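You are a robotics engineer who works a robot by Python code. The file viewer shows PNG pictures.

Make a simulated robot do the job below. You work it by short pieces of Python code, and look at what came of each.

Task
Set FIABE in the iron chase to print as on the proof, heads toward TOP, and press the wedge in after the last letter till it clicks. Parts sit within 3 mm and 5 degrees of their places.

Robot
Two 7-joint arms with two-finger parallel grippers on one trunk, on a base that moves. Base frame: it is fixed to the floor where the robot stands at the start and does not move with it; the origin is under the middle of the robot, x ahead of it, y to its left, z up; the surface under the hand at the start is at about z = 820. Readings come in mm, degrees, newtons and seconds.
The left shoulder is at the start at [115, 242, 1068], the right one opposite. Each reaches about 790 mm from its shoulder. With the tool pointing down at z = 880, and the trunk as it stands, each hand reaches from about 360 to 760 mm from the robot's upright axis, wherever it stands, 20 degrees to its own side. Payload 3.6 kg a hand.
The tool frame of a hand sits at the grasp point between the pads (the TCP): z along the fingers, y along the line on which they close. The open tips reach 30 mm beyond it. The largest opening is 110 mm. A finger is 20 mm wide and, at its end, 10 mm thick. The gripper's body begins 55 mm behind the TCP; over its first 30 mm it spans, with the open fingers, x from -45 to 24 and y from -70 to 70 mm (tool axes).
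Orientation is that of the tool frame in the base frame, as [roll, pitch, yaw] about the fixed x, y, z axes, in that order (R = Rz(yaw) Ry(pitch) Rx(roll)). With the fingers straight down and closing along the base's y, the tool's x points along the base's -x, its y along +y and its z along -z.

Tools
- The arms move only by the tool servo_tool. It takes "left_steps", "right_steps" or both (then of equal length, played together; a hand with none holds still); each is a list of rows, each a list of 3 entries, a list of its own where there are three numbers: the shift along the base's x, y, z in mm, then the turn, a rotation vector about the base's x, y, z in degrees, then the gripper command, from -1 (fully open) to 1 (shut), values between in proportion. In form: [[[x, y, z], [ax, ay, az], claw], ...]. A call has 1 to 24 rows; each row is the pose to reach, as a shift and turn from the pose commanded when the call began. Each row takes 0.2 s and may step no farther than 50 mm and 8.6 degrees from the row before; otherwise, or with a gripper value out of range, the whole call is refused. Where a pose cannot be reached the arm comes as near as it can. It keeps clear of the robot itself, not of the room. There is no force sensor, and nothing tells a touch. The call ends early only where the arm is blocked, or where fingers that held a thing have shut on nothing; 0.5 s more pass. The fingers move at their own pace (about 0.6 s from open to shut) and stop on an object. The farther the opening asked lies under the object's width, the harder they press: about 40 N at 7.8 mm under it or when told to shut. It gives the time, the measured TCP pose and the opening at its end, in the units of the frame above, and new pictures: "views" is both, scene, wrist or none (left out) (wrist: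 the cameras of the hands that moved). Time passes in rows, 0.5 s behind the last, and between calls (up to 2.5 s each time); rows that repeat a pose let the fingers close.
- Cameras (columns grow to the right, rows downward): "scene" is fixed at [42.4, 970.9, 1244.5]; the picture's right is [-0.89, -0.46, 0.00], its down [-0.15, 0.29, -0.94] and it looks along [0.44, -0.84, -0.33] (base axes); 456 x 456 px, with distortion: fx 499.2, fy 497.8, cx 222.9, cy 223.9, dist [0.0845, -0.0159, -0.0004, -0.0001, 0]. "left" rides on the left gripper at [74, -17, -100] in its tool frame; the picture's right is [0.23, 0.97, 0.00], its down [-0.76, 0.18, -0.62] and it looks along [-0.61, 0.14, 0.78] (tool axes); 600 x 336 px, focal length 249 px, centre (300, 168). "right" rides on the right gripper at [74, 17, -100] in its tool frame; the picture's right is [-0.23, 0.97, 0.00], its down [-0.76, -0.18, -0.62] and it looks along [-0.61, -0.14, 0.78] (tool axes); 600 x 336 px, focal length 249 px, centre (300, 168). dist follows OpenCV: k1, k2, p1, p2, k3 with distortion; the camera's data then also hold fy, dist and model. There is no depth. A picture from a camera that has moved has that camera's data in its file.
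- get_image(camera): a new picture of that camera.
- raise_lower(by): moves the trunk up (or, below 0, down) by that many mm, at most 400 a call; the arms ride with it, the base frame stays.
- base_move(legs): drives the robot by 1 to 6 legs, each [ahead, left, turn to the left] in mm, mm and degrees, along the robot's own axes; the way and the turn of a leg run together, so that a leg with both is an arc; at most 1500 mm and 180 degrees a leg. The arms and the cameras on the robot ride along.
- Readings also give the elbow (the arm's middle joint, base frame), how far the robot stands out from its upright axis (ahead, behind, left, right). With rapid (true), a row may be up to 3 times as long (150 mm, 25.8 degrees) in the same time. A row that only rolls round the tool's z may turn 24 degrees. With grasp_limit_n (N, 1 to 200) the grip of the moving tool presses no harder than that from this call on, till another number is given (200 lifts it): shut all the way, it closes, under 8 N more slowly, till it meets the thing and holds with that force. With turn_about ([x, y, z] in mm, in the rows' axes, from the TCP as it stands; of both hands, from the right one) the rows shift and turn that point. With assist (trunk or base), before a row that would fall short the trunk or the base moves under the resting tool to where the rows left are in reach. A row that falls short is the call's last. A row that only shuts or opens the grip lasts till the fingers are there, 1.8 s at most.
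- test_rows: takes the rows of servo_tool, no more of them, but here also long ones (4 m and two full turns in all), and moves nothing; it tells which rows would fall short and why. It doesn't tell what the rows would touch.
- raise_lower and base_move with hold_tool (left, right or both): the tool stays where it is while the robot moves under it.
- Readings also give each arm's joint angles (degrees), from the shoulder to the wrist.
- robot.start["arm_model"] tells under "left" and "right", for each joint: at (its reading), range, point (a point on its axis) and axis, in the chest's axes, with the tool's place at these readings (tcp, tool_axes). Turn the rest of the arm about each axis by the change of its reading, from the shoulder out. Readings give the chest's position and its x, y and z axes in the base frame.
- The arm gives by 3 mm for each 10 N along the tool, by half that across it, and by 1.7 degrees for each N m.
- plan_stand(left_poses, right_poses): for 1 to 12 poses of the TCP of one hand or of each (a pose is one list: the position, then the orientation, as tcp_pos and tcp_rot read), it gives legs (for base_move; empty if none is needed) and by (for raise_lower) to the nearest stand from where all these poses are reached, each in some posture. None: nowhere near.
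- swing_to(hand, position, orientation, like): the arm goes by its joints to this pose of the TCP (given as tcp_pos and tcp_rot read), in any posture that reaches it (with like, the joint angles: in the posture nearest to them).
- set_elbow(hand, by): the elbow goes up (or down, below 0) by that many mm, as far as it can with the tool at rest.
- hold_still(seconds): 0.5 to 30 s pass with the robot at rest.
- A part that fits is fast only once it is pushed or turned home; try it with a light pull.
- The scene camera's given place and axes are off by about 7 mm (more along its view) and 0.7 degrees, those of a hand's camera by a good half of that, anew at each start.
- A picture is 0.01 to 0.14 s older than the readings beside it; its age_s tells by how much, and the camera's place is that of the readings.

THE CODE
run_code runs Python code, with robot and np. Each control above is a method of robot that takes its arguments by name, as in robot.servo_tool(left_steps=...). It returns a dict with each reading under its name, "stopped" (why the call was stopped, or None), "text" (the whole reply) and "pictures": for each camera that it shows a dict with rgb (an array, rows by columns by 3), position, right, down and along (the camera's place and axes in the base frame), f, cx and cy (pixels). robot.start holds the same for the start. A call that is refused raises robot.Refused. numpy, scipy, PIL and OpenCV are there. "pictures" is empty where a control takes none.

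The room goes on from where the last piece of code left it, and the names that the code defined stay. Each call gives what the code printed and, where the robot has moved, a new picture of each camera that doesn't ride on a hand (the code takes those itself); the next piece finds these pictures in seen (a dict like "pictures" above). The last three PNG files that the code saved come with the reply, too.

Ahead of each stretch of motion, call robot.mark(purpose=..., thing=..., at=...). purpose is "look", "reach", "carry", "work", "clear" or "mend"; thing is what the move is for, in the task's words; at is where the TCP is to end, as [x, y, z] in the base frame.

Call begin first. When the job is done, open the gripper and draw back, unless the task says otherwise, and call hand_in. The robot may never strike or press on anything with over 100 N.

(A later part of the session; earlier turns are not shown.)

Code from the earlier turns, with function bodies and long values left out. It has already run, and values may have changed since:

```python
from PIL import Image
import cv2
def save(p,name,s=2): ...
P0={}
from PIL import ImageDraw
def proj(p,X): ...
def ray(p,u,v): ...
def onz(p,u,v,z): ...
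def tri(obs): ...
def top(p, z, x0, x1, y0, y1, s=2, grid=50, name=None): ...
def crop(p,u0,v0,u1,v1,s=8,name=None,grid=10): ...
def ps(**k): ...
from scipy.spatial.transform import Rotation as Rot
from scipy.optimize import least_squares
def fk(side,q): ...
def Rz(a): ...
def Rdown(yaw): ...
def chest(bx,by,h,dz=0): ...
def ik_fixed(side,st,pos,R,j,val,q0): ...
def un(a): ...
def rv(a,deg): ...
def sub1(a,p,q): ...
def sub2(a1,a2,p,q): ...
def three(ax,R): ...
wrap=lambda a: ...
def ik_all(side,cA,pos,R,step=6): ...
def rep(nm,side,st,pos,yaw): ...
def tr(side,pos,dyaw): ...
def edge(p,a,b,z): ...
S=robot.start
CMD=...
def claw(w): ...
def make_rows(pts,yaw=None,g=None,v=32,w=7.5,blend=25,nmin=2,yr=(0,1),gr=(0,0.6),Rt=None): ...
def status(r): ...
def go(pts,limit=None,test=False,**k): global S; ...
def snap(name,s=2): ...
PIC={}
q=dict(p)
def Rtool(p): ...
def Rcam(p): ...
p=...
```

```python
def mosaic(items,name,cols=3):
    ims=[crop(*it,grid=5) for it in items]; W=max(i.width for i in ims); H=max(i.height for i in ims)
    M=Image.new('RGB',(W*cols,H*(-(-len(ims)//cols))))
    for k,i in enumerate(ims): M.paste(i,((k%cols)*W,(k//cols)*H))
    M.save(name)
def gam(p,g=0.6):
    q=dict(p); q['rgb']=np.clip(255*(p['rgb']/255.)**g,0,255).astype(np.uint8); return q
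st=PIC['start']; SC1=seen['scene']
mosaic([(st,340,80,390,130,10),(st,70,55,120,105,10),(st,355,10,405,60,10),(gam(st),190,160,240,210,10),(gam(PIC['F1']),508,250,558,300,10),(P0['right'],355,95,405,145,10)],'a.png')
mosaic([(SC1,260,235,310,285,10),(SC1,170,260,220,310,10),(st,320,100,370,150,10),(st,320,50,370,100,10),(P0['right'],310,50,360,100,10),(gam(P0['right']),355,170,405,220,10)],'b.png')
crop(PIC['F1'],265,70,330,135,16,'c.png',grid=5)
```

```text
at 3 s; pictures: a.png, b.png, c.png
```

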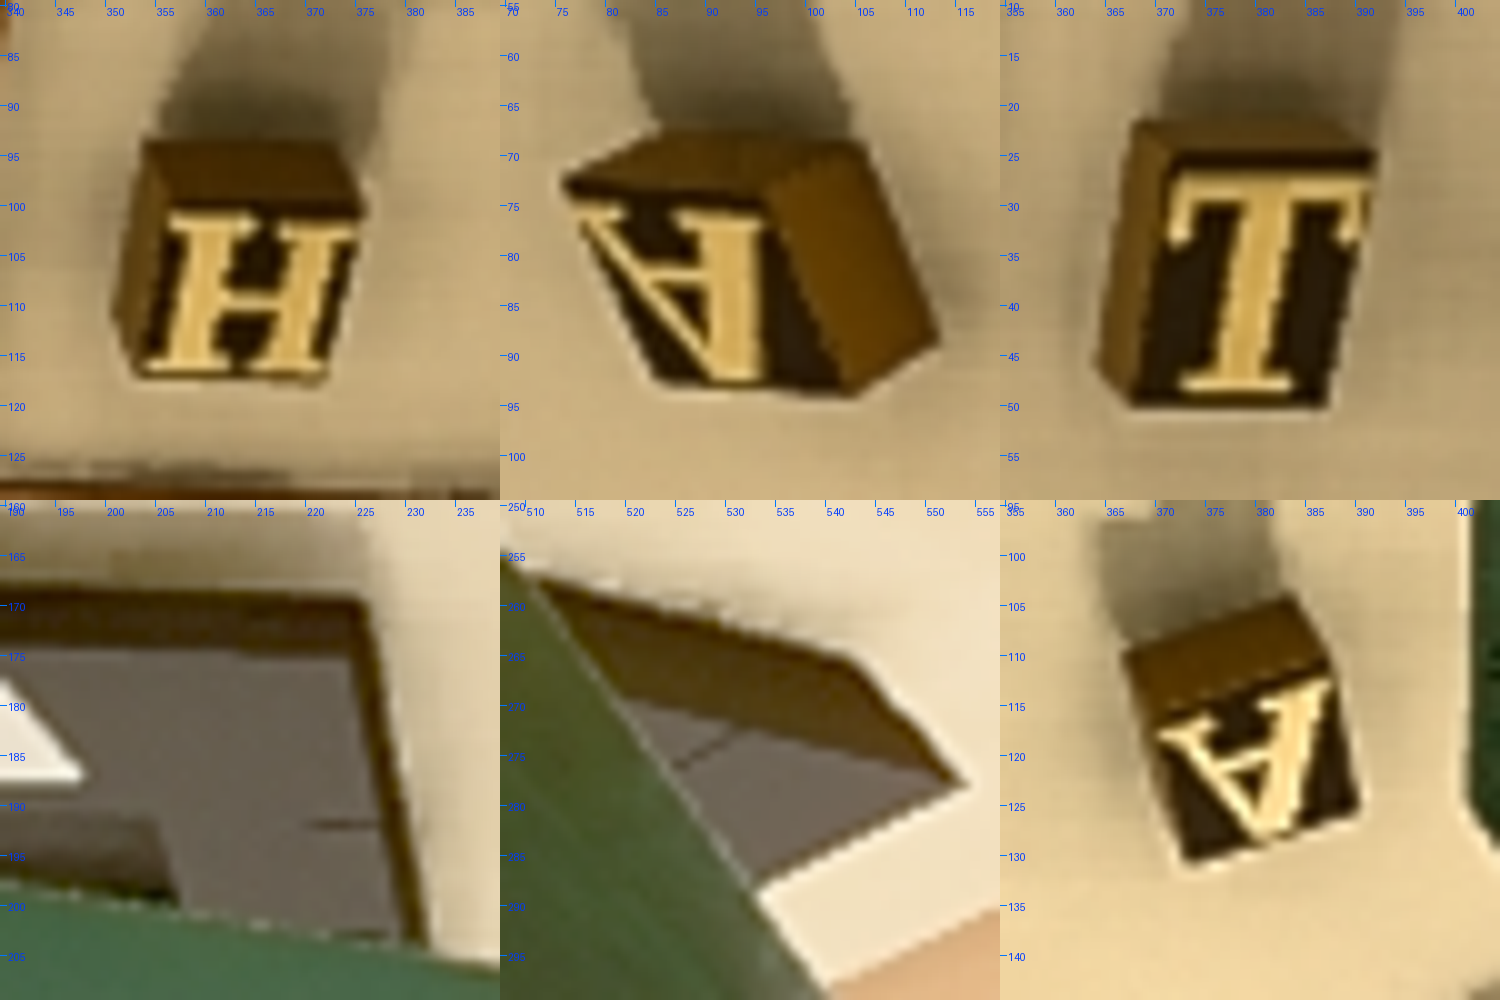

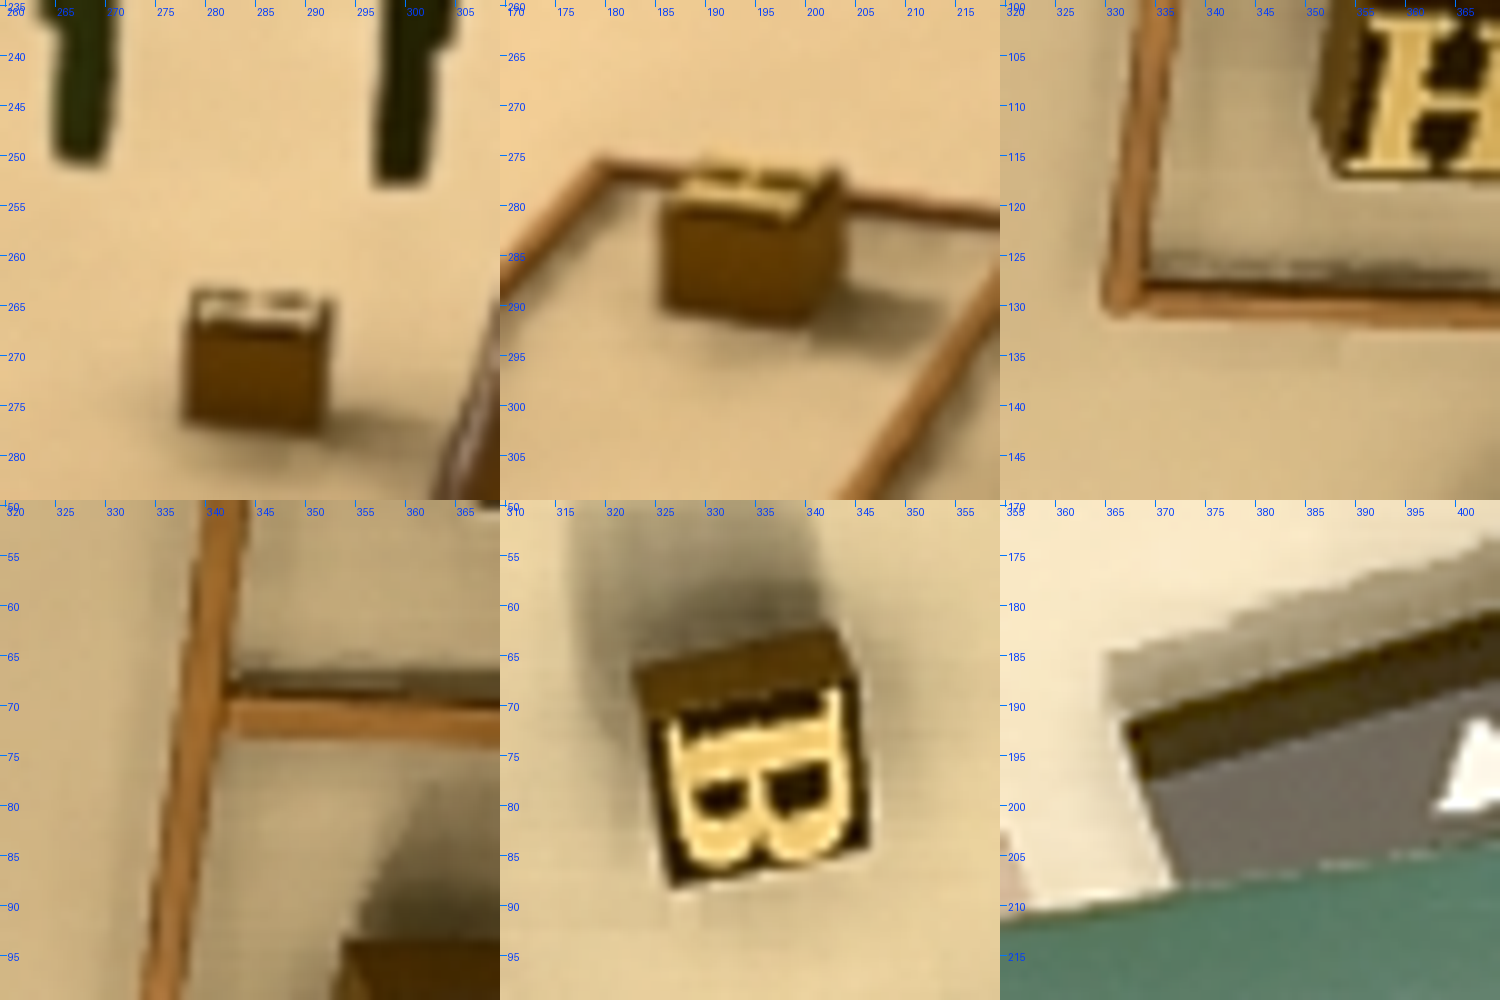

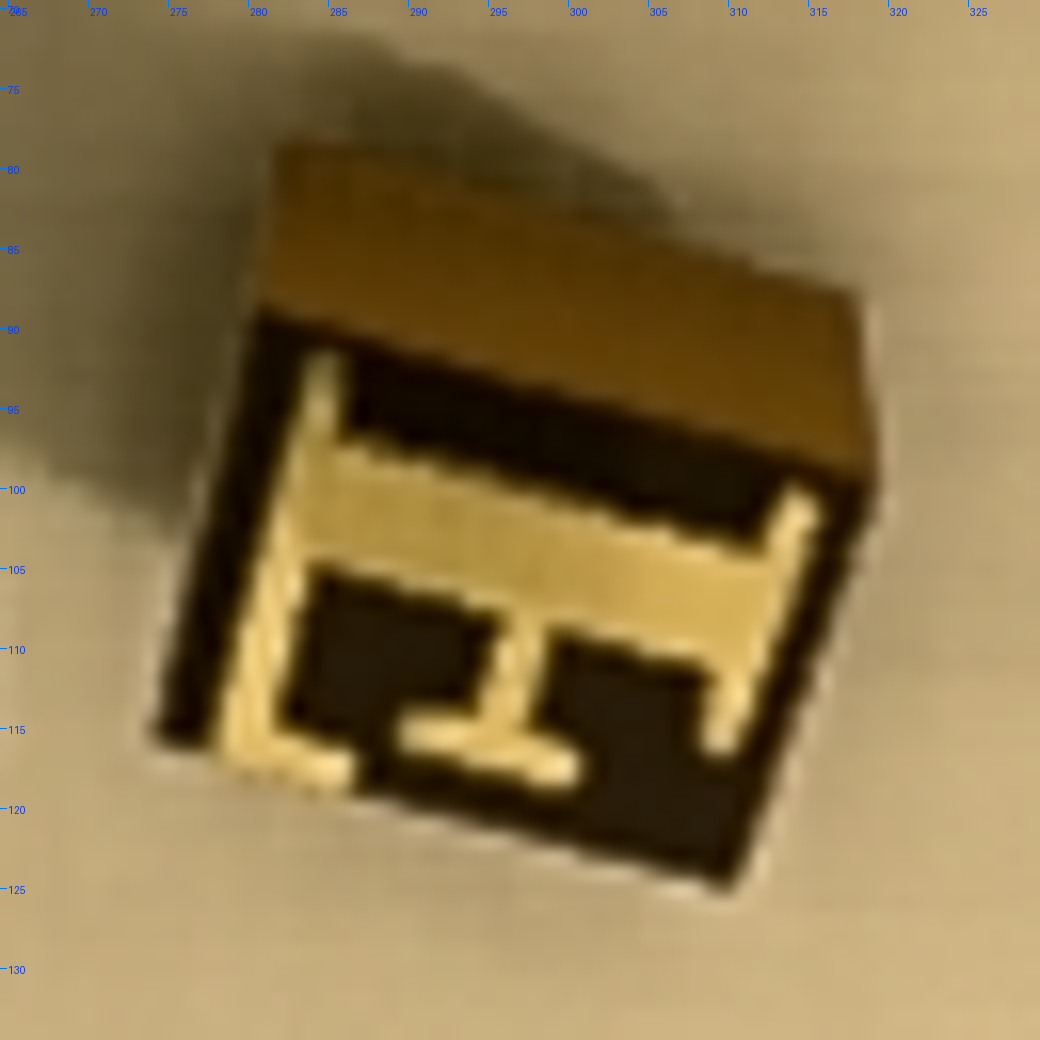

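```python
class BA:
    def __init__(s): s.val={}; s.pri={}; s.sig={}; s.obs=[]; s.views={}
    def par(s,n,v,sig):
        s.val[n]=np.atleast_1d(np.array(v,float)).copy(); s.pri[n]=s.val[n].copy(); s.sig[n]=np.broadcast_to(np.array(sig,float),s.val[n].shape).copy()
    def addview(s,n,p,kind):
        s.views[n]=(p,kind)
        if kind=='left':
            R1=Rtool(p); R2=Rcam(p)@RM.T; R=Rot.from_matrix([R1,R2]).mean().as_matrix()
            t=(p['tcp']+p['position']-R@TM)/2; p['Rm']=R; p['tm']=t
            s.par('v_'+n,np.zeros(6),[.25]*3+[.06]*3)
    def tool(s,n,V=None):
        V=V or s.val; p,_=s.views[n]; d=V['v_'+n]
        return p['tm']+d[:3], cv2.Rodrigues(np.radians(d[3:]))[0]@p['Rm']
    def cam(s,n,V=None):
        V=V or s.val; p,kind=s.views[n]; q=dict(p); c=V['c_'+kind]; dR=cv2.Rodrigues(np.radians(c[3:]))[0]
        if kind=='left':
            t,R=s.tool(n,V); q['position']=t+R@(TM+c[:3]); Rc=R@RM@dR
        else: q['position']=p['position']+c[:3]; Rc=Rcam(p)@dR
        q['right'],q['down'],q['along']=Rc.T; q['cx']=p['cx']-0.5; q['cy']=p['cy']-0.5
        return q
    def pt(s,view,fn,uv,sig=0.35,tag=''): s.obs.append(('p',view,fn,np.array(uv,float),sig,tag))
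    def res(s,V):
        C={n:s.cam(n,V) for n in {o[1] for o in s.obs}}; out=[]
        for k,view,fn,uv,sig,tag in s.obs:
            if k=='p': out.append((proj(C[view],fn(V))-uv)/sig)
            else:
                a,b=proj(C[view],np.array(fn(V))); d=(b-a)/np.hypot(*(b-a)); out.append(((uv-a)@np.array([-d[1],d[0]]))/sig)
        return out
    def solve(s,free=None,show=2.5):
        names=[n for n in s.val if free is None or n in free]; idx=np.cumsum([0]+[len(s.val[n]) for n in names])
        pri=np.concatenate([s.pri[n] for n in names]); sg=np.concatenate([s.sig[n] for n in names])
        def unpack(x):
            V=dict(s.val); V.update({n:x[idx[i]:idx[i+1]] for i,n in enumerate(names)}); return V
        def f(x):
            r=np.concatenate(s.res(unpack(x))); r=np.sign(r)*np.sqrt(8*(np.sqrt(1+r*r/4)-1))
            return np.r_[r,(x-pri)/sg]
        r=least_squares(f,np.concatenate([s.val[n] for n in names]),x_scale=np.minimum(sg,1),max_nfev=15,ftol=1e-5,diff_step=None)
        s.val=unpack(r.x); sd=np.sqrt(np.diag(np.linalg.inv(r.jac.T@r.jac))); s.sd={n:sd[idx[i]:idx[i+1]] for i,n in enumerate(names)}
        R=s.res(s.val); print('rms',np.sqrt(np.mean(np.concatenate(R)**2)))
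        for o,e in zip(s.obs,R):
            if np.abs(e).max()>show: print('  big',o[1],o[5],(e*o[4]).round(2))
    def show(s,*ns):
        for n in ns: print(n,s.val[n].round(2),'+-',s.sd[n].round(2) if n in s.sd else '')
TM=np.mean([Rtool(p).T@(p['position']-p['tcp']) for p in PIC.values()],0)
TM=np.array([73.4,-17.0,-100.0])
RM=Rot.from_matrix([Rtool(p).T@Rcam(p) for p in PIC.values()]).mean().as_matrix()
ba=BA()
ba.par('c_left',np.zeros(6),[2.5]*3+[.35]*3); ba.par('c_right',np.zeros(6),[2.5]*3+[.35]*3); ba.par('c_scene',np.zeros(6),[7]*3+[.6]*3)
ba.par('z',820,5); ba.par('body',[28,21],3); ba.par('fing',[10,0,30],[0.5,0.5,0.3])
for n,v in dict(F=[361,109,18,20],H=[490,243,11,26],A=[538,-126,8,26],B=[458,-180,90,24]).items(): ba.par(n,v,[30,30,20,8])
ba.par('chase',[740,-38,11.4,107,204,17],[30,30,10,20,20,8])
ba.addview('start',PIC['start'],'left'); ba.addview('F1',PIC['F1'],'left'); ba.addview('right',P0['right'],'right'); ba.addview('scene',P0['scene'],'scene')
def uvz(c,u,v,z):
    a=np.radians(c[2]); co,si=np.cos(a),np.sin(a); return np.array([c[0]+u*co-v*si,c[1]+u*si+v*co,z])
def corner(n,su,sv,t):
    if n.startswith('chase'): return lambda V: uvz(V[n],su*V['chase'][3]/2,sv*V['chase'][4]/2,V['z'][0]+t*V['chase'][5])
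    return lambda V: uvz(V[n],su*V['body'][0]/2,sv*V[n][3]/2,V['z'][0]+t*V['body'][1])
def tip(view,sx,sy,w):
    def f(V):
        t,R=ba.tool(view,V); g=V['fing']; return t+R@np.array([sx*g[0],sy*(w/2+g[1]),g[2]])
    return f
def add(view,n,L,sig=0.35):
    for su,sv,t,u,v in L: ba.pt(view,corner(n,su,sv,t),(u,v),sig,f'{n}{su,sv,t}')
add('F1','F',[(-1,1,1,280.4,88.7),(1,1,1,319.6,99.2),(1,-1,1,310.3,125.4),(-1,-1,1,273.8,115.9),(-1,1,0,281.9,78.2),(1,1,0,318.0,87.6)],0.25)
add('scene','F',[(1,1,0,277.6,277.1),(-1,1,0,291.9,278.1),(1,1,1,278.1,266.9),(-1,1,1,292.5,267.9),(-1,-1,1,292.9,264.0),(1,-1,1,278.8,263.2)])
add('start','H',[(-1,-1,0,353.8,93.2),(-1,1,0,372.8,93.6),(1,-1,0,350.3,111.5),(-1,-1,1,356.4,99.2),(-1,1,1,376.5,99.6),(1,-1,1,352.6,117.4),(1,1,1,372.0,117.9)])
add('F1','H',[(-1,-1,0,540.3,36.6),(-1,-1,1,566.4,43.3)],0.5)
add('scene','H',[(1,1,0,185.5,290.9),(-1,1,0,200.2,292.6),(-1,-1,1,204,276.2)])
add('start','A',[(-1,-1,0,85.7,67.0),(-1,1,0,105.3,68.5),(1,1,0,113.5,88.8),(-1,-1,1,75.0,71.9),(-1,1,1,95.6,73.6),(1,1,1,104.7,94.4),(1,-1,1,85.0,92.7)])
add('right','A',[(-1,-1,0,366.5,109.5),(-1,1,0,383.5,103.6),(-1,-1,1,368.9,116.6),(-1,1,1,387.3,110.6),(1,1,1,390.6,125.3),(1,-1,1,373,131.1)])
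add('scene','A',[(1,1,0,245.4,228.9),(-1,1,0,255.9,229.6)])
add('right','B',[(-1,1,0,322.6,65.7),(1,1,0,342.8,61.9),(-1,1,1,323.9,71.1),(1,1,1,345.2,67.2),(1,-1,1,346.5,84.2),(-1,-1,1,326.4,88.2)])
add('scene','B',[(1,-1,0,282.4,227.2),(1,1,0,291.9,228.2)])
add('start','B',[(1,-1,0,48.3,16.8),(1,-1,1,33.7,19.3)],0.6)
add('start','chase',[(-1,1,0,226.0,169.3),(-1,1,1,224.4,175.0)])
add('F1','chase',[(1,1,0,542.8,265.0),(1,1,1,554.3,277.8)])
add('right','chase',[(-1,-1,0,366.6,191.6),(-1,-1,1,368.4,197.8)])
add('scene','chase',[(1,1,0,129.7,236.7),(-1,1,0,172.3,241.1),(1,1,1,128.8,230.0),(-1,-1,1,201.3,210.2)],0.5)
for sx,sy,u,v in [(1,-1,208.4,94.8),(-1,-1,208.4,127.3),(1,1,398.3,136.3),(-1,1,384.4,161.2)]: ba.pt('start',tip('start',sx,sy,110),(u,v),0.4,'tip')
for sx,sy,u,v in [(1,-1,263.3,106.8),(1,1,351.3,126.2),(-1,1,340.6,152.3)]: ba.pt('F1',tip('F1',sx,sy,50),(u,v),0.4,'tip')
for sx,sy,u,v in [(1,-1,296.7,253.2),(1,1,270,251.3)]: ba.pt('scene',tip('F1',sx,sy,50),(u,v),0.5,'tip')
ba.solve(); ba.show(*ba.val)
```

```text
rms 0.7190670064216117
c_left [-0.61 -2.21  0.56  0.06 -0.21 -0.11] +- [0.49 0.36 0.55 0.12 0.13 0.09]
c_right [-0.63  0.06 -0.99 -0.02 -0.07 -0.1 ] +- [1.45 1.83 1.76 0.23 0.25 0.27]
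c_scene [ 3.47 -2.91  2.66  0.41 -0.13 -0.12] +- [2.91 3.41 2.55 0.1  0.15 0.12]
z [830.84] +- [0.96]
body [27.6  20.82] +- [0.17 0.24]
fing [ 9.84  0.85 30.02] +- [0.12 0.18 0.3 ]
F [356.33 105.64  15.49  20.87] +- [0.33 0.46 0.29 0.22]
H [484.31 240.44  11.53  27.69] +- [0.73 0.51 0.56 0.37]
A [ 533.51 -126.11    9.06   26.  ] +- [1.05 1.27 0.46 0.29]
B [ 455.46 -181.43   88.22   23.5 ] +- [0.92 1.41 0.7  0.42]
chase [731.06 -39.5   10.69 109.76 207.87  17.73] +- [1.8  1.29 0.3  1.17 1.34 0.45]
v_start [-0.03  0.02  0.05  0.    0.   -0.01] +- [0.24 0.24 0.25 0.06 0.06 0.06]
v_F1 [ 0.03 -0.02 -0.07 -0.    0.    0.01] +- [0.24 0.24 0.25 0.06 0.06 0.06]
at 3 s; pictures: none, as the robot has not moved
```

```python
crop(gam(P0['scene'],0.5),125,200,210,248,16,'a.png',grid=5)
crop(gam(PIC['start'],0.5),160,165,240,210,16,'b.png',grid=5)
zt=ba.val['z'][0]+ba.val['chase'][5]
def ch(X,n='chase'):
    c=ba.val[n]; return Rz(-c[2])@(np.array(X)-np.array([c[0],c[1],0]))
for uv in [(151,226.3),(171.5,211.3),(181.5,212)]: print(ch(onz(ba.cam('scene'),*uv,zt)))
for uv in [(205.2,191.6),(207.5,200)]: print(ch(onz(ba.cam('start'),*uv,zt)))
for d in (6,8,10,12,14): print(d,proj(ba.cam('start'),uvz(ba.val['chase'],15,55,zt-d)),proj(ba.cam('scene'),uvz(ba.val['chase'],15,-62,zt-d)))
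print(proj(ba.cam('scene'),uvz(ba.val['chase'],15,-62,zt)))
```

```text
[ 16.713  63.433 848.566]
[ 16.403 -65.952 848.566]
[-11.432 -68.02  848.566]
[-14.125  64.039 848.566]
[  7.858  64.136 848.566]
6 [204.324 200.184] [171.516 213.855]
8 [204.638 199.432] [171.539 214.565]
10 [204.95  198.685] [171.563 215.275]
12 [205.26  197.943] [171.587 215.984]
14 [205.568 197.206] [171.611 216.693]
[171.444 211.719]
at 3 s; pictures: a.png, b.png
```

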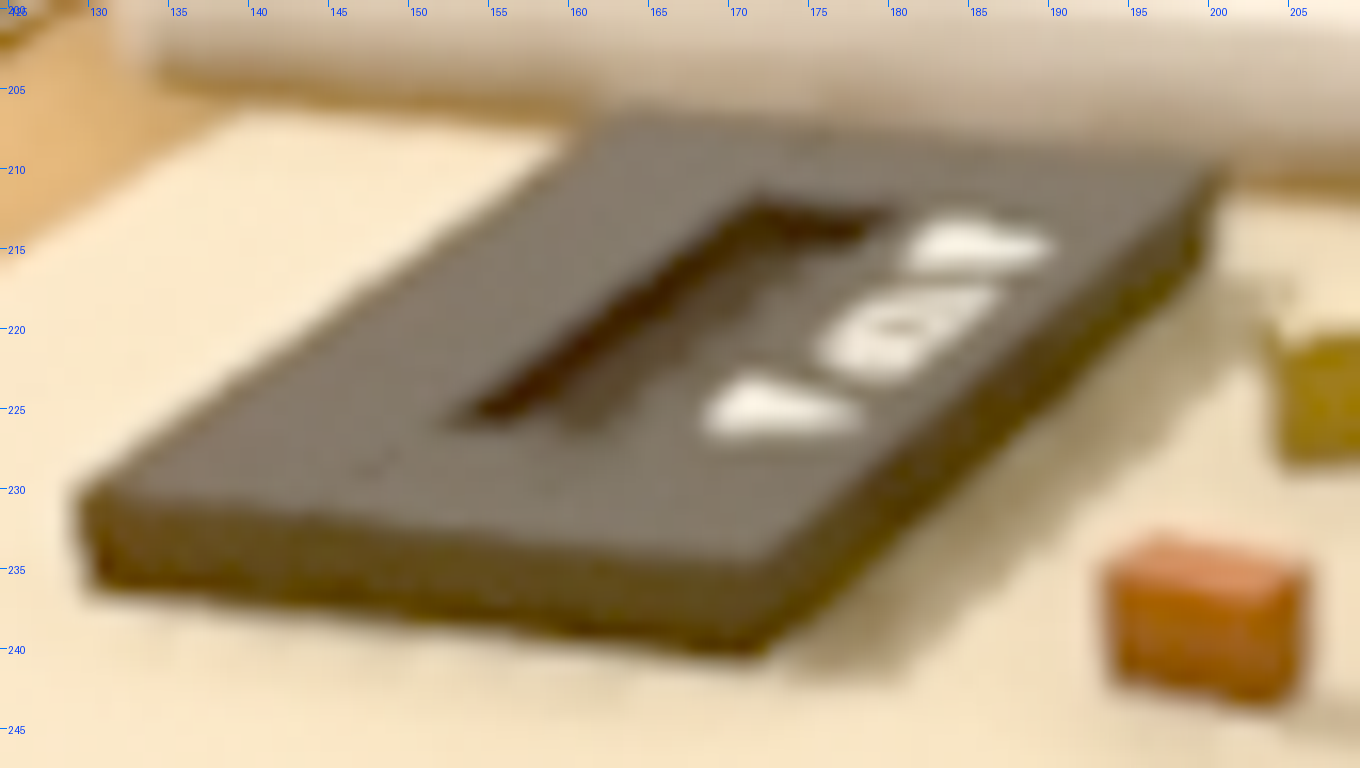

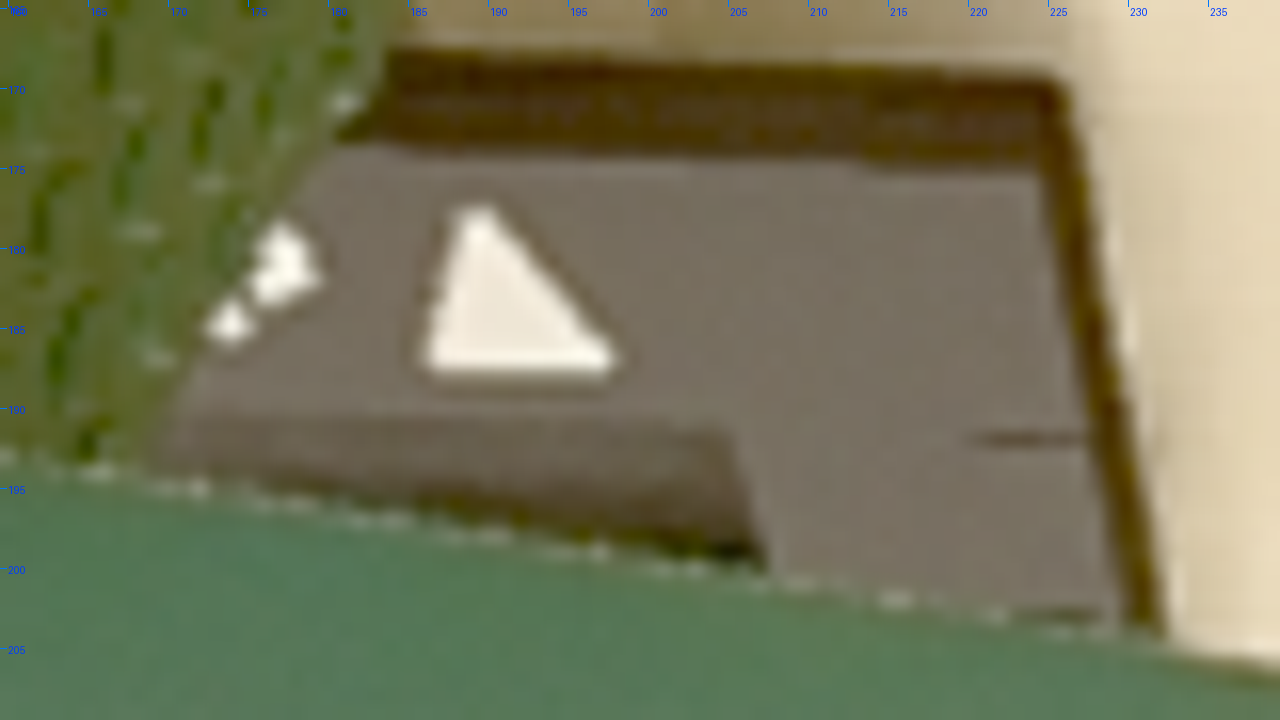

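```python
robot.mark(purpose='reach',thing='letter F',at=[356.3,105.6,874])
go([[356.5,105.6,895],[356.5,105.6,874]],yaw=105.5,g=claw(42),v=15)
p=snap('F2'); ba.addview('F2',p,'left')
def boxedges(n):
    E=[]
    for t in (0,1):
        for a,b in [((-1,-1),(1,-1)),((1,-1),(1,1)),((1,1),(-1,1)),((-1,1),(-1,-1))]: E.append(((*a,t),(*b,t)))
    for a in [(-1,-1),(1,-1),(1,1),(-1,1)]: E.append(((*a,0),(*a,1)))
    return E
def overlay(view,names,box,s=10,name='a.png',g=0.7,extra=()):
    p=ba.cam(view); im=crop(gam(p,g),*box,s,grid=5 if s>=8 else 10); d=ImageDraw.Draw(im,'RGBA')
    X=[corner(n,su,sv,t)(ba.val) for n in names for su in (-1,1) for sv in (-1,1) for t in (0,1)]+list(extra)
    for x in X:
        u,v=(proj(p,x)-box[:2]+0.5)*s; d.ellipse([u-2,v-2,u+2,v+2],fill=(255,0,0,255))
    im.save(name)
overlay('F2',['F'],(250,90,360,175),12)
```

```text
t 4.8 stop None tcp [357.0, 106.2, 872.8] [-180.0, -0.1, 105.3] w 42.1 | cmd [356.5 105.6 874. ] 105.5 q [102.9, 34.2, -88.7, 136.6, 124.8, -111.7, 64.1] el [390.0, 396.1, 1058.4] base [-2.4, -0.0, 0.1]
at 5 s; pictures: scene, w.png, a.png
```

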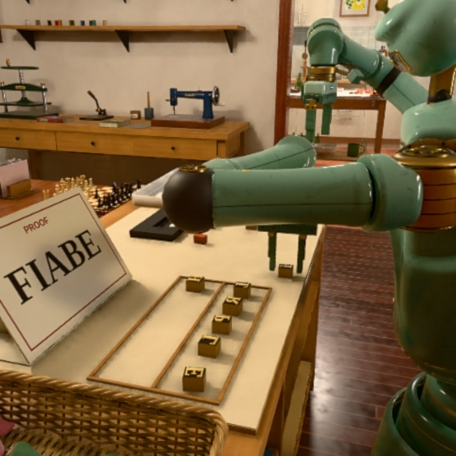

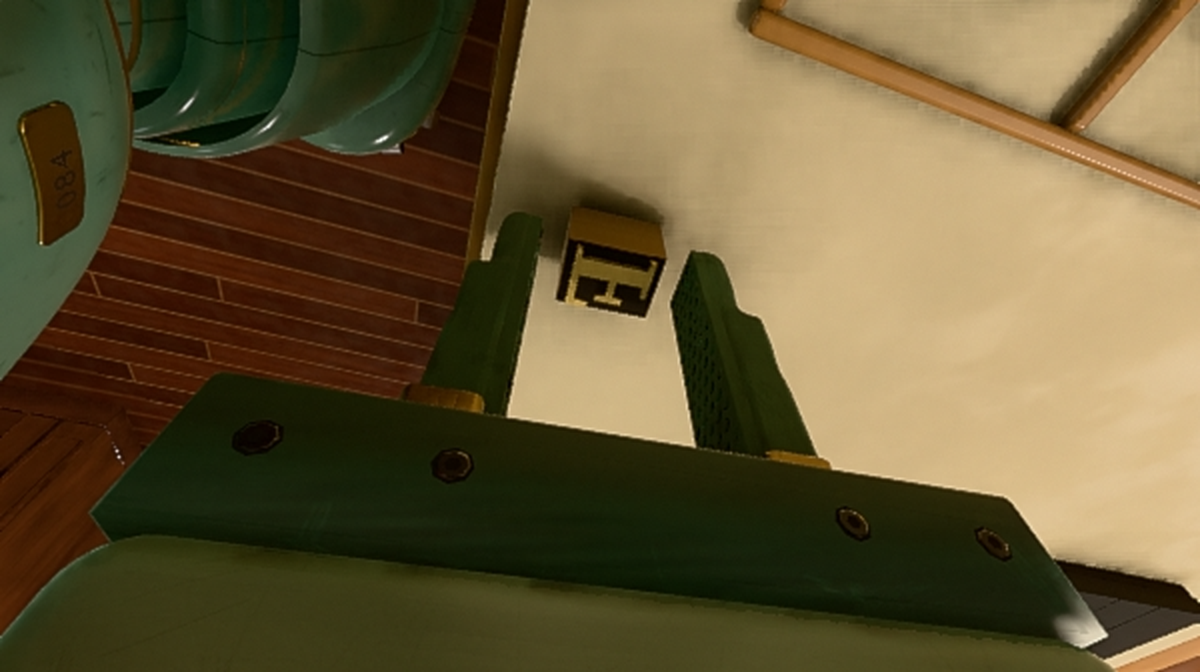

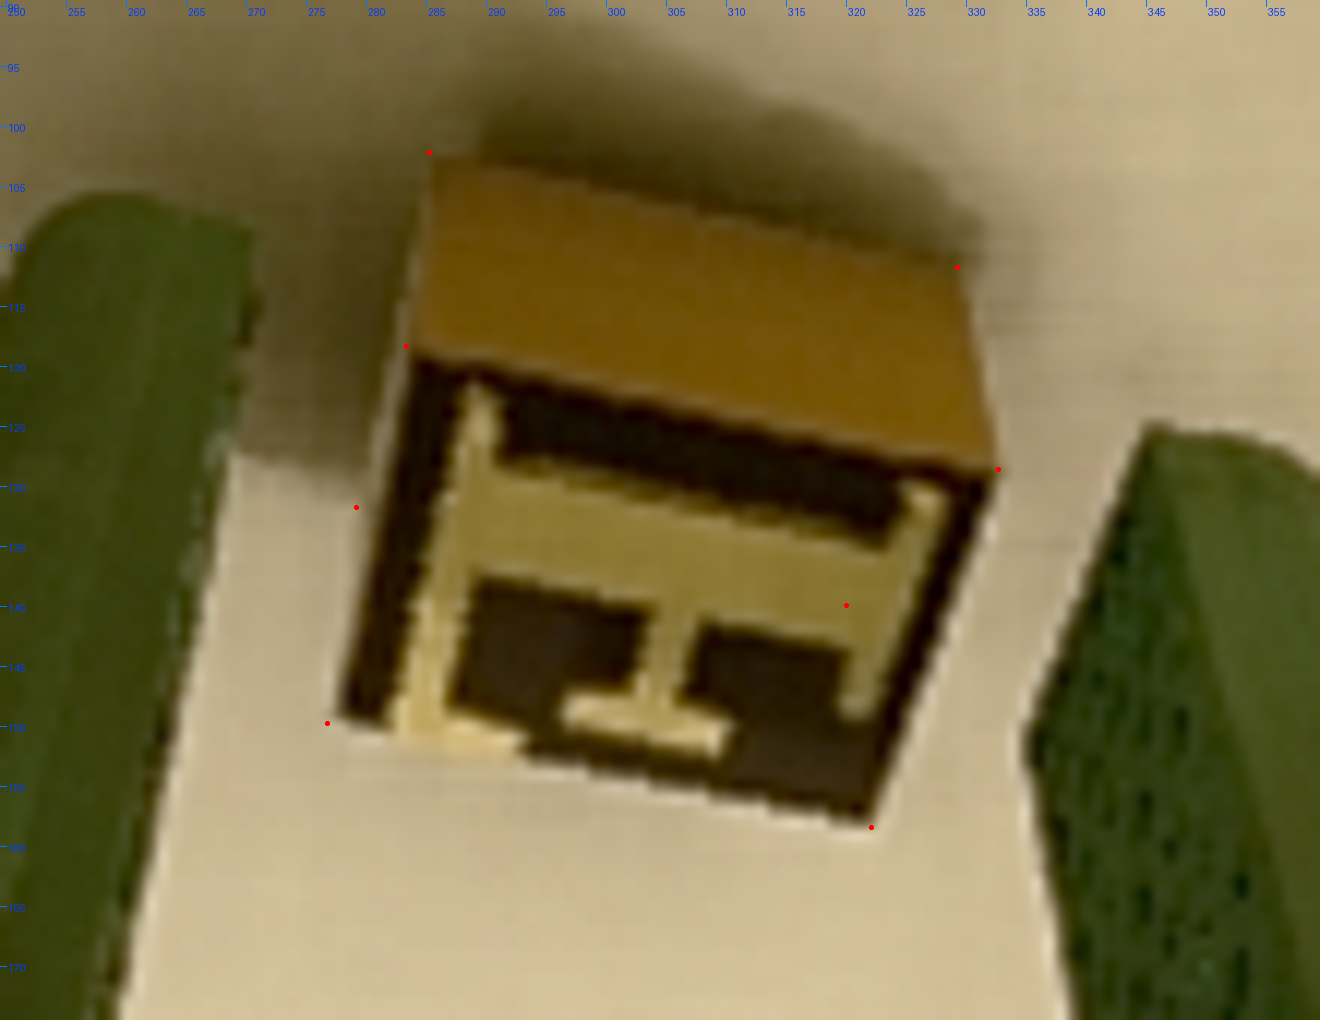

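```python
add('F2','F',[(-1,1,1,283.7,118.4),(1,1,1,332.8,128.9),(1,-1,1,322.0,158.3),(-1,-1,1,277.3,149.4),(-1,1,0,285.6,102.1),(1,1,0,329.3,112.2)],0.25)
for sx,sy,u,v in [(1,-1,270.6,108.4),(1,1,345.1,124.6),(-1,1,334.4,151.2)]: ba.pt('F2',tip('F2',sx,sy,42),(u,v),0.4,'tip')
ba.solve(); ba.show(*ba.val); print(ba.tool('F2')[0],PIC['F2']['tm'],ba.tool('F1')[0])
overlay('F2',['chase'],(520,270,600,336),14)
```

```text
rms 0.7061864690581771
c_left [-0.48 -2.25  0.43  0.02 -0.21 -0.14] +- [0.45 0.33 0.51 0.12 0.13 0.09]
c_right [-0.5  -0.22 -0.98 -0.05 -0.09 -0.1 ] +- [1.43 1.79 1.75 0.23 0.25 0.27]
c_scene [ 2.75 -1.93  2.99  0.42 -0.15 -0.12] +- [2.84 3.18 2.52 0.1  0.15 0.12]
z [830.59] +- [0.88]
body [27.58 20.84] +- [0.15 0.2 ]
fing [ 9.83  0.91 30.02] +- [0.1  0.14 0.3 ]
F [356.42 105.52  15.27  20.78] +- [0.28 0.41 0.21 0.17]
H [484.54 240.56  11.56  27.72] +- [0.69 0.47 0.56 0.37]
A [ 533.95 -126.5     9.07   26.03] +- [1.01 1.16 0.46 0.29]
B [ 455.82 -181.86   88.22   23.51] +- [0.9  1.29 0.7  0.42]
chase [731.81 -39.77  10.67 110.01 208.17  17.78] +- [1.71 1.2  0.29 1.15 1.3  0.44]
v_start [-0.02  0.02  0.05  0.01  0.   -0.01] +- [0.24 0.24 0.24 0.06 0.06 0.06]
v_F1 [ 0.1  -0.03 -0.14 -0.    0.    0.  ] +- [0.19 0.19 0.22 0.06 0.06 0.05]
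v_F2 [-0.08  0.02  0.08 -0.    0.    0.01] +- [0.19 0.2  0.23 0.06 0.06 0.06]
[356.521 105.991 872.879] [356.598 105.975 872.802] [360.686 108.81  914.798]
at 5 s; pictures: a.png
```

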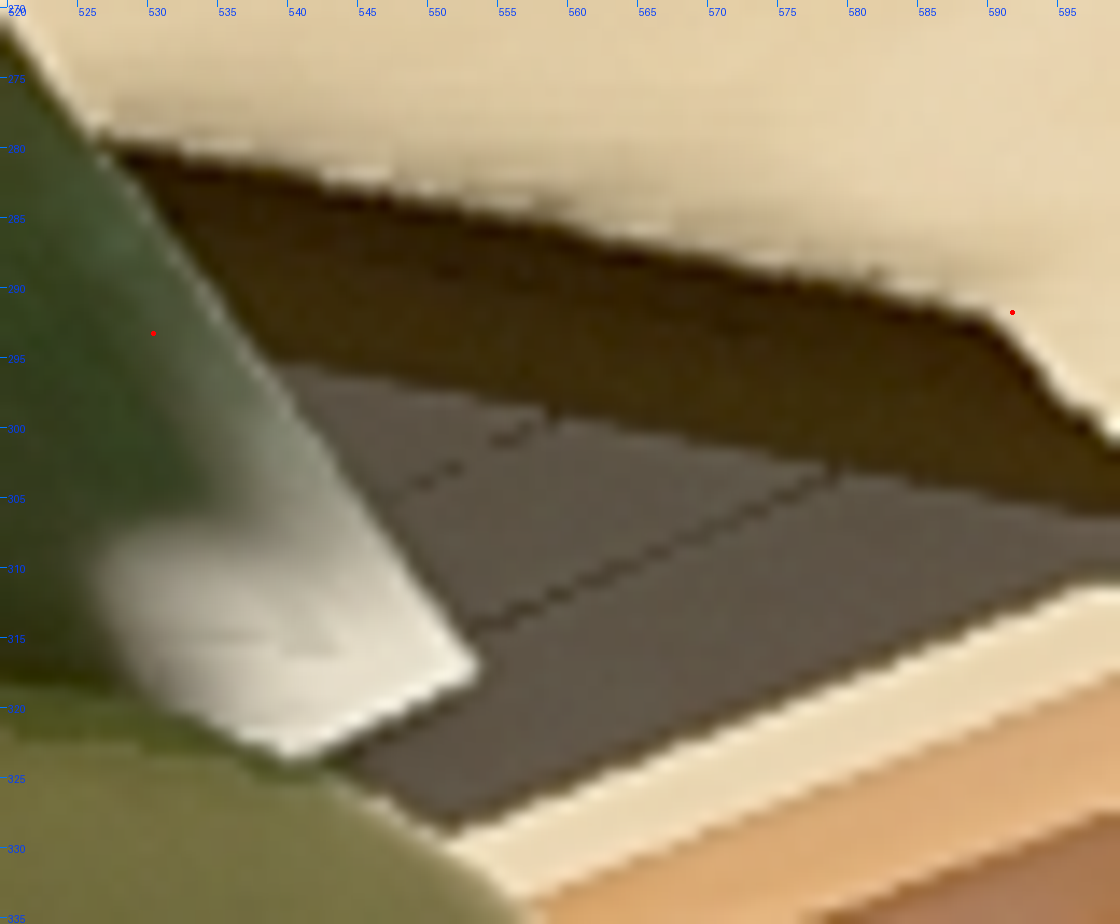

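```python
for h in (-28,-35):
    D,o=ik_all('left',chest(0,0,h),(337,497,874),Rdown(-68),step=8)
    print(h,D)
    for q,e in o:
        if q[5]<0: print('  ',q.round(),e.round())
D,o=ik_all('left',chest(0,0,-30),(742,-95,885),Rdown(100.7),step=10); print(D)
for q,e in o:
    if q[5]<0: print('  ',q.round(),e.round())
```

```text
-28 360.5694805754313
   [ -45.   27.   94.  118.  144. -160.  171.] [ 89. 414. 940.]
   [ -53.   27.   93.  118.  134. -143.  158.] [ 74. 420. 970.]
   [ -60.   26.   92.  118.  129. -130.  150.] [  64.  424. 1002.]
   [  15.  144. -100.  118. -158.  -32.   38.] [ 309.  339. 1305.]
   [   7.  143. -100.  118. -141.  -35.   25.] [ 340.  328. 1299.]
   [  -2.  142.  -99.  118. -127.  -40.   16.] [ 370.  317. 1288.]
   [ -10.  141.  -99.  118. -116.  -46.   10.] [ 399.  307. 1273.]
   [ 162.   40.   82.  118. -106.  -53.    6.] [ 425.  297. 1254.]
   [ -18.  140.  -98.  118. -106.  -53.    6.] [ 425.  297. 1254.]
   [153.  41.  83. 118. -97. -61.   4.] [ 448.  289. 1232.]
   [-27. 139. -97. 118. -97. -61.   4.] [ 448.  289. 1232.]
   [144.  41.  84. 118. -89. -69.   3.] [ 468.  281. 1206.]
   [-36. 139. -96. 118. -89. -69.   3.] [ 468.  281. 1206.]
   [136.  42.  86. 118. -81. -77.   4.] [ 484.  275. 1177.]
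   [-44. 138. -94. 118. -81. -77.   4.] [ 484.  275. 1177.]
   [127.  42.  87. 118. -74. -86.   6.] [ 497.  270. 1146.]
   [-53. 138. -93. 118. -74. -86.   6.] [ 497.  270. 1146.]
   [118.  43.  89. 118. -66. -95.   9.] [ 505.  267. 1114.]
   [-62. 137. -91. 118. -66. -95.   9.] [ 505.  267. 1114.]
   [ 109.   43.   90.  118.  -58. -105.   13.] [ 509.  265. 1080.]
   [ 100.   42.   92.  118.  -49. -115.   18.] [ 509.  265. 1047.]
   [  91.   42.   93.  118.  -39. -126.   25.] [ 504.  266. 1013.]
   [  82.   42.   95.  118.  -27. -138.   34.] [495. 269. 981.]
   [  73.   41.   96.  118.  -11. -153.   47.] [482. 273. 951.]
-35 381.5154681892456
   [ -52.   19.   98.  113.  134. -146.  153.] [ 88. 388. 964.]
   [ -59.   18.   96.  113.  129. -133.  145.] [ 77. 392. 994.]
   [ -66.   18.   93.  113.  126. -122.  139.] [  69.  394. 1025.]
   [  26.  144. -114.  113. -163.  -35.   40.] [ 306.  330. 1298.]
   [  18.  141. -114.  113. -147.  -37.   28.] [ 337.  321. 1294.]
   [  11.  139. -114.  113. -133.  -41.   18.] [ 367.  312. 1285.]
   [   3.  136. -113.  113. -121.  -47.   11.] [ 396.  304. 1271.]
   [  -6.  134. -112.  113. -110.  -53.    7.] [ 422.  296. 1254.]
   [ 166.   49.   70.  113. -101.  -60.    4.] [ 446.  289. 1233.]
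   [ -14.  131. -110.  113. -101.  -60.    4.] [ 446.  289. 1233.]
   [156.  51.  72. 113. -93. -68.   3.] [ 467.  283. 1209.]
   [ -24.  129. -108.  113.  -93.  -68.    3.] [ 467.  283. 1209.]
   [146.  53.  75. 113. -85. -76.   3.] [ 484.  278. 1182.]
   [ -34.  127. -105.  113.  -85.  -76.    3.] [ 484.  278. 1182.]
   [136.  54.  79. 113. -77. -84.   5.] [ 498.  273. 1153.]
   [ -44.  126. -101.  113.  -77.  -84.    5.] [ 498.  273. 1153.]
   [125.  55.  83. 113. -69. -93.   7.] [ 507.  270. 1122.]
   [-55. 125. -97. 113. -69. -93.   7.] [ 507.  270. 1122.]
   [ 113.   56.   87.  113.  -61. -102.   10.] [ 513.  268. 1090.]
   [ 102.   56.   92.  113.  -52. -111.   15.] [ 514.  268. 1058.]
   [  91.   55.   97.  113.  -42. -122.   21.] [ 510.  268. 1025.]
   [  80.   54.  101.  113.  -31. -133.   29.] [503. 270. 994.]
   [  69.   53.  105.  113.  -17. -146.   40.] [491. 273. 964.]
576.4431084480648
   [ 106.   27.  -90.   45.  126. -110.    5.] [ 530.  102. 1072.]
   [ 110.   26. -101.   45.  132. -105.    2.] [ 529.  101. 1087.]
   [ 114.   25. -112.   45.  139. -100.   -1.] [ 527.   97. 1102.]
   [ 118.   23. -123.   45.  147.  -95.   -5.] [ 524.   91. 1116.]
   [ 121.   21. -133.   45.  155.  -90.   -9.] [ 520.   84. 1128.]
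   [ 124.   18. -144.   45.  163.  -87.  -13.] [ 516.   74. 1139.]
   [ 123.   -9.  141.   45. -113.  -87.  -44.] [ 468.  -29. 1139.]
   [ 120.  -12.  131.   45. -101.  -90.  -46.] [ 463.  -39. 1128.]
   [117. -14. 121.  45. -90. -95. -46.] [ 460.  -47. 1116.]
   [ 114.  -16.  111.   45.  -78. -100.  -46.] [ 457.  -53. 1102.]
   [ 110.  -16.  100.   45.  -66. -105.  -44.] [ 455.  -56. 1087.]
   [ 106.  -17.   90.   45.  -55. -110.  -42.] [ 455.  -57. 1072.]
   [ 102.  -16.   80.   45.  -42. -116.  -39.] [ 456.  -56. 1056.]
   [  99.  -16.   69.   45.  -30. -122.  -34.] [ 458.  -53. 1042.]
   [  95.  -14.   59.   45.  -17. -128.  -29.] [ 461.  -47. 1028.]
   [  92.  -12.   49.   45.   -3. -134.  -23.] [ 464.  -39. 1015.]
   [  90.   -9.   39.   45.   11. -139.  -17.] [ 469.  -29. 1004.]
   [  87.   -6.   30.   45.   25. -144.   -9.] [475. -18. 995.]
   [  86.   -3.   20.   45.   38. -148.   -2.] [481.  -5. 989.]
   [  85.    1.   11.   45.   51. -151.    4.] [487.   8. 985.]
   [  84.    5.    2.   45.   63. -152.    9.] [493.  22. 984.]
   [  85.    8.   -8.   45.   73. -151.   13.] [500.  36. 985.]
   [  85.   12.  -17.   45.   82. -148.   15.] [506.  49. 989.]
   [  87.   15.  -27.   45.   89. -144.   15.] [512.  62. 995.]
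   [  89.   18.  -37.   45.   96. -139.   15.] [ 517.   73. 1004.]
   [  91.   21.  -47.   45.  102. -134.   14.] [ 522.   83. 1015.]
   [  95.   23.  -57.   45.  108. -128.   12.] [ 525.   91. 1028.]
   [  98.   25.  -68.   45.  114. -122.   10.] [ 528.   97. 1042.]
   [ 102.   26.  -79.   45.  120. -116.    8.] [ 529.  101. 1056.]
at 5 s; pictures: none, as the robot has not moved
```

```python
def grip(g,limit=None):
    global S
    kw={} if limit is None else dict(grasp_limit_n=limit)
    S=robot.servo_tool(left_steps=[[[0,0,0],[0,0,0],g]],**kw); CMD['g']=g; status(S)
grip(1.0,20)
p=snap('F3'); ba.addview('F3',p,'left')
if 22<S['left_gripper_width']<30:
    robot.mark(purpose='carry',thing='letter F',at=[722,12,880])
    go([[356.5,105.6,912],[600,45,915]],yaw=100.7,v=40)
    p=snap('F4'); ba.addview('F4',p,'left')
    mosaic([(gam(PIC['F3']),260,90,350,175,8),(gam(PIC['F4']),260,90,350,175,8)],'a.png',2)
```

```text
t 5.7 stop None tcp [356.5, 106.1, 873.2] [-179.8, 0.0, 105.3] w 27.4 | cmd [356.5 105.6 874. ] 105.5 q [102.9, 34.2, -88.7, 136.6, 125.0, -111.6, 64.0] el [390.0, 396.1, 1058.4] base [-2.4, -0.0, 0.1]
t 8.7 stop None tcp [600.3, 46.4, 913.4] [-179.9, -0.2, 101.0] w 27.4 | cmd [600.  45. 915.] 100.7 q [102.3, 10.9, -77.7, 70.6, 126.7, -124.7, 23.2] el [425.0, 272.4, 1060.0] base [-2.4, -0.0, 0.1]
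at 9 s; pictures: scene, w.png, a.png
```

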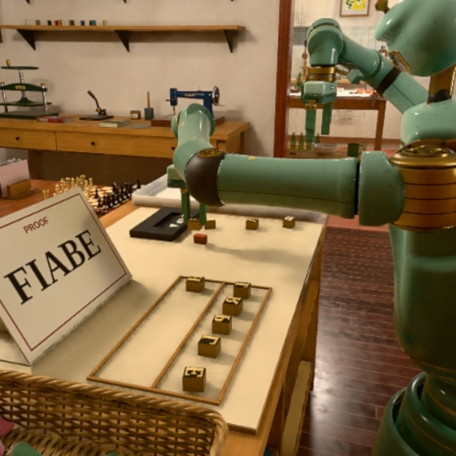

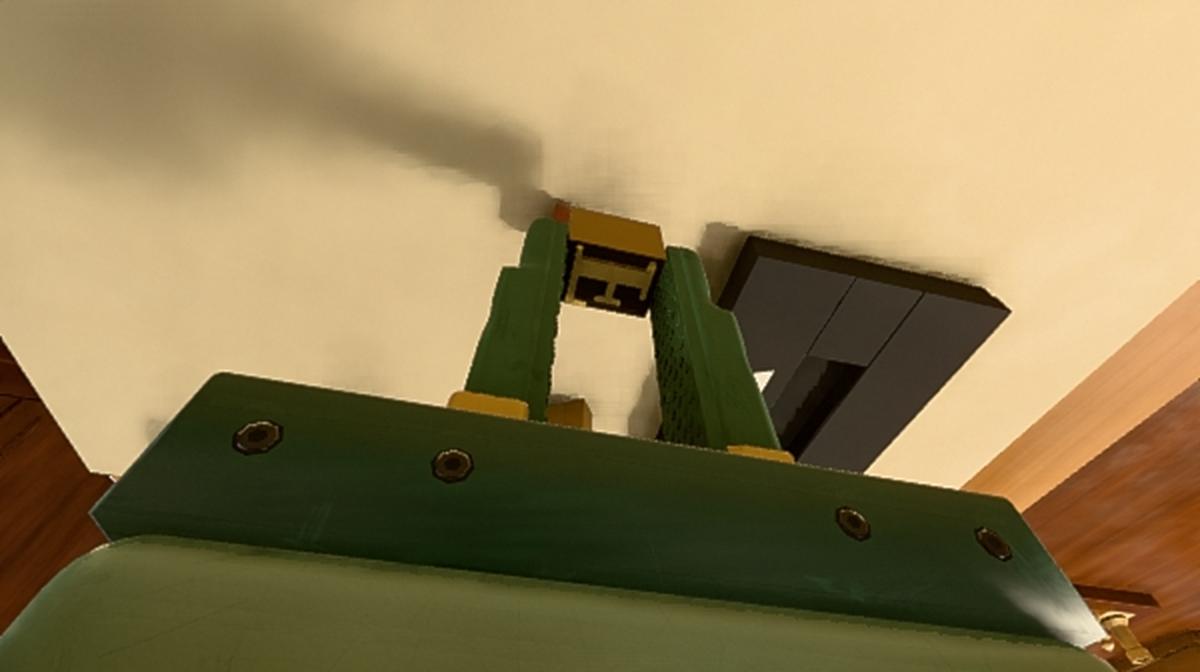

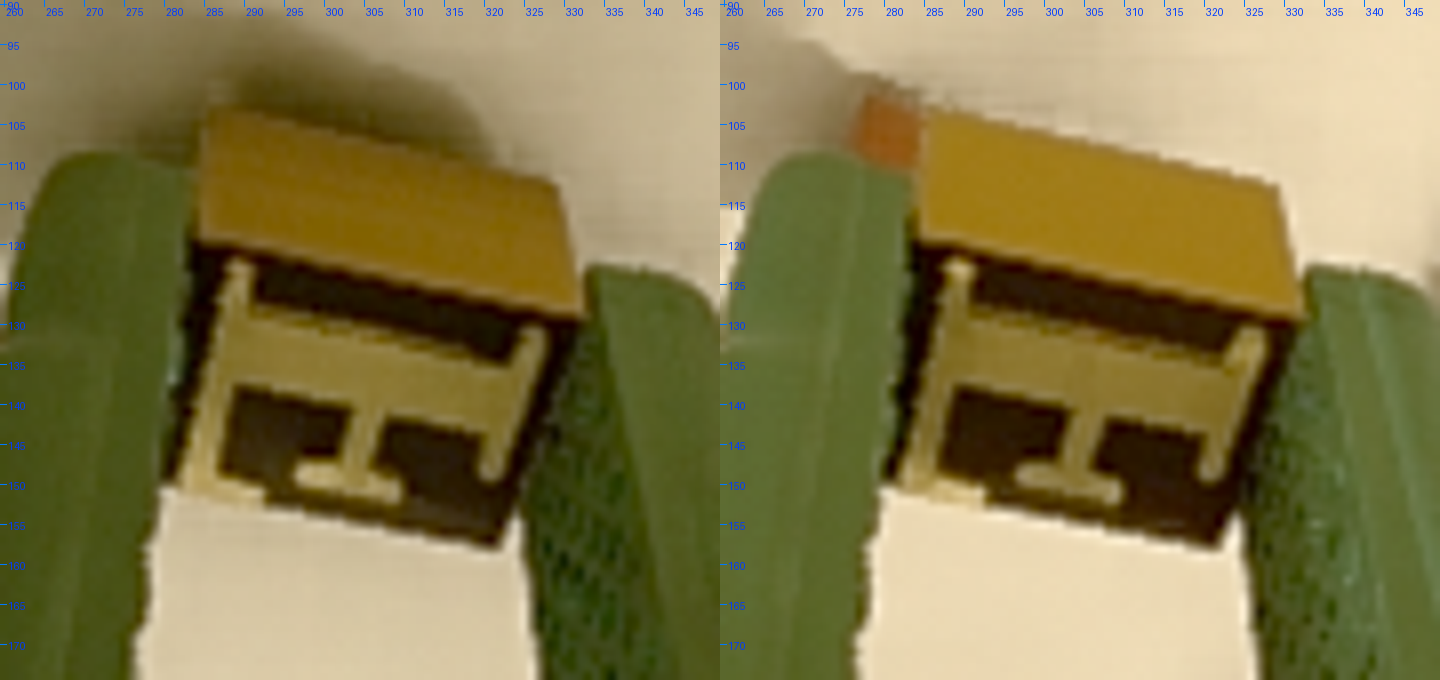

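```python
robot.mark(purpose='carry',thing='letter F',at=[722,12,880])
S=robot.base_move(legs=[[0,0,-36]],hold_tool='left'); print(S['text'])
p=snap('F5'); ba.addview('F5',p,'left')
mosaic([(gam(PIC['F4'],0.5),350,105,515,240,8)],'a.png',1)
mosaic([(gam(PIC['F5'],0.5),350,105,515,240,8)],'b.png',1)
```

```text
clock: 14.3
left_tcp_pos: [598.5, 46.4, 914.8]
left_tcp_rot: [179.9, 0.0, 101.1]
left_gripper_width: 27.4
left_joint angles: [99.0, 76.9, -76.1, 114.4, 133.0, -120.6, 35.6]
left_elbow: [485.8, 312.3, 1068.0]
right_tcp_pos: [204.9, -416.5, 1085.0]
right_tcp_rot: [-180.0, -0.1, 144.2]
right_gripper_width: 109.6
right_joint angles: [135.5, 51.8, -84.2, 118.3, -108.6, 134.5, -158.1]
right_elbow: [-31.8, -555.1, 1180.2]
trunk travel left (down, up): [-188.0, 575.0]
robot x, y, heading: [2.9, -4.0, -35.9]
stands out: [514.0, 318.0, 607.0, 533.0]
chest position: [77.2, -56.5, 1075.0]
chest axes: [[0.7816, -0.5642, -0.2659], [0.5853, 0.8108, 0.0], [0.2156, -0.1556, 0.964]]
at 14 s; pictures: scene, w.png, a.png, b.png
```

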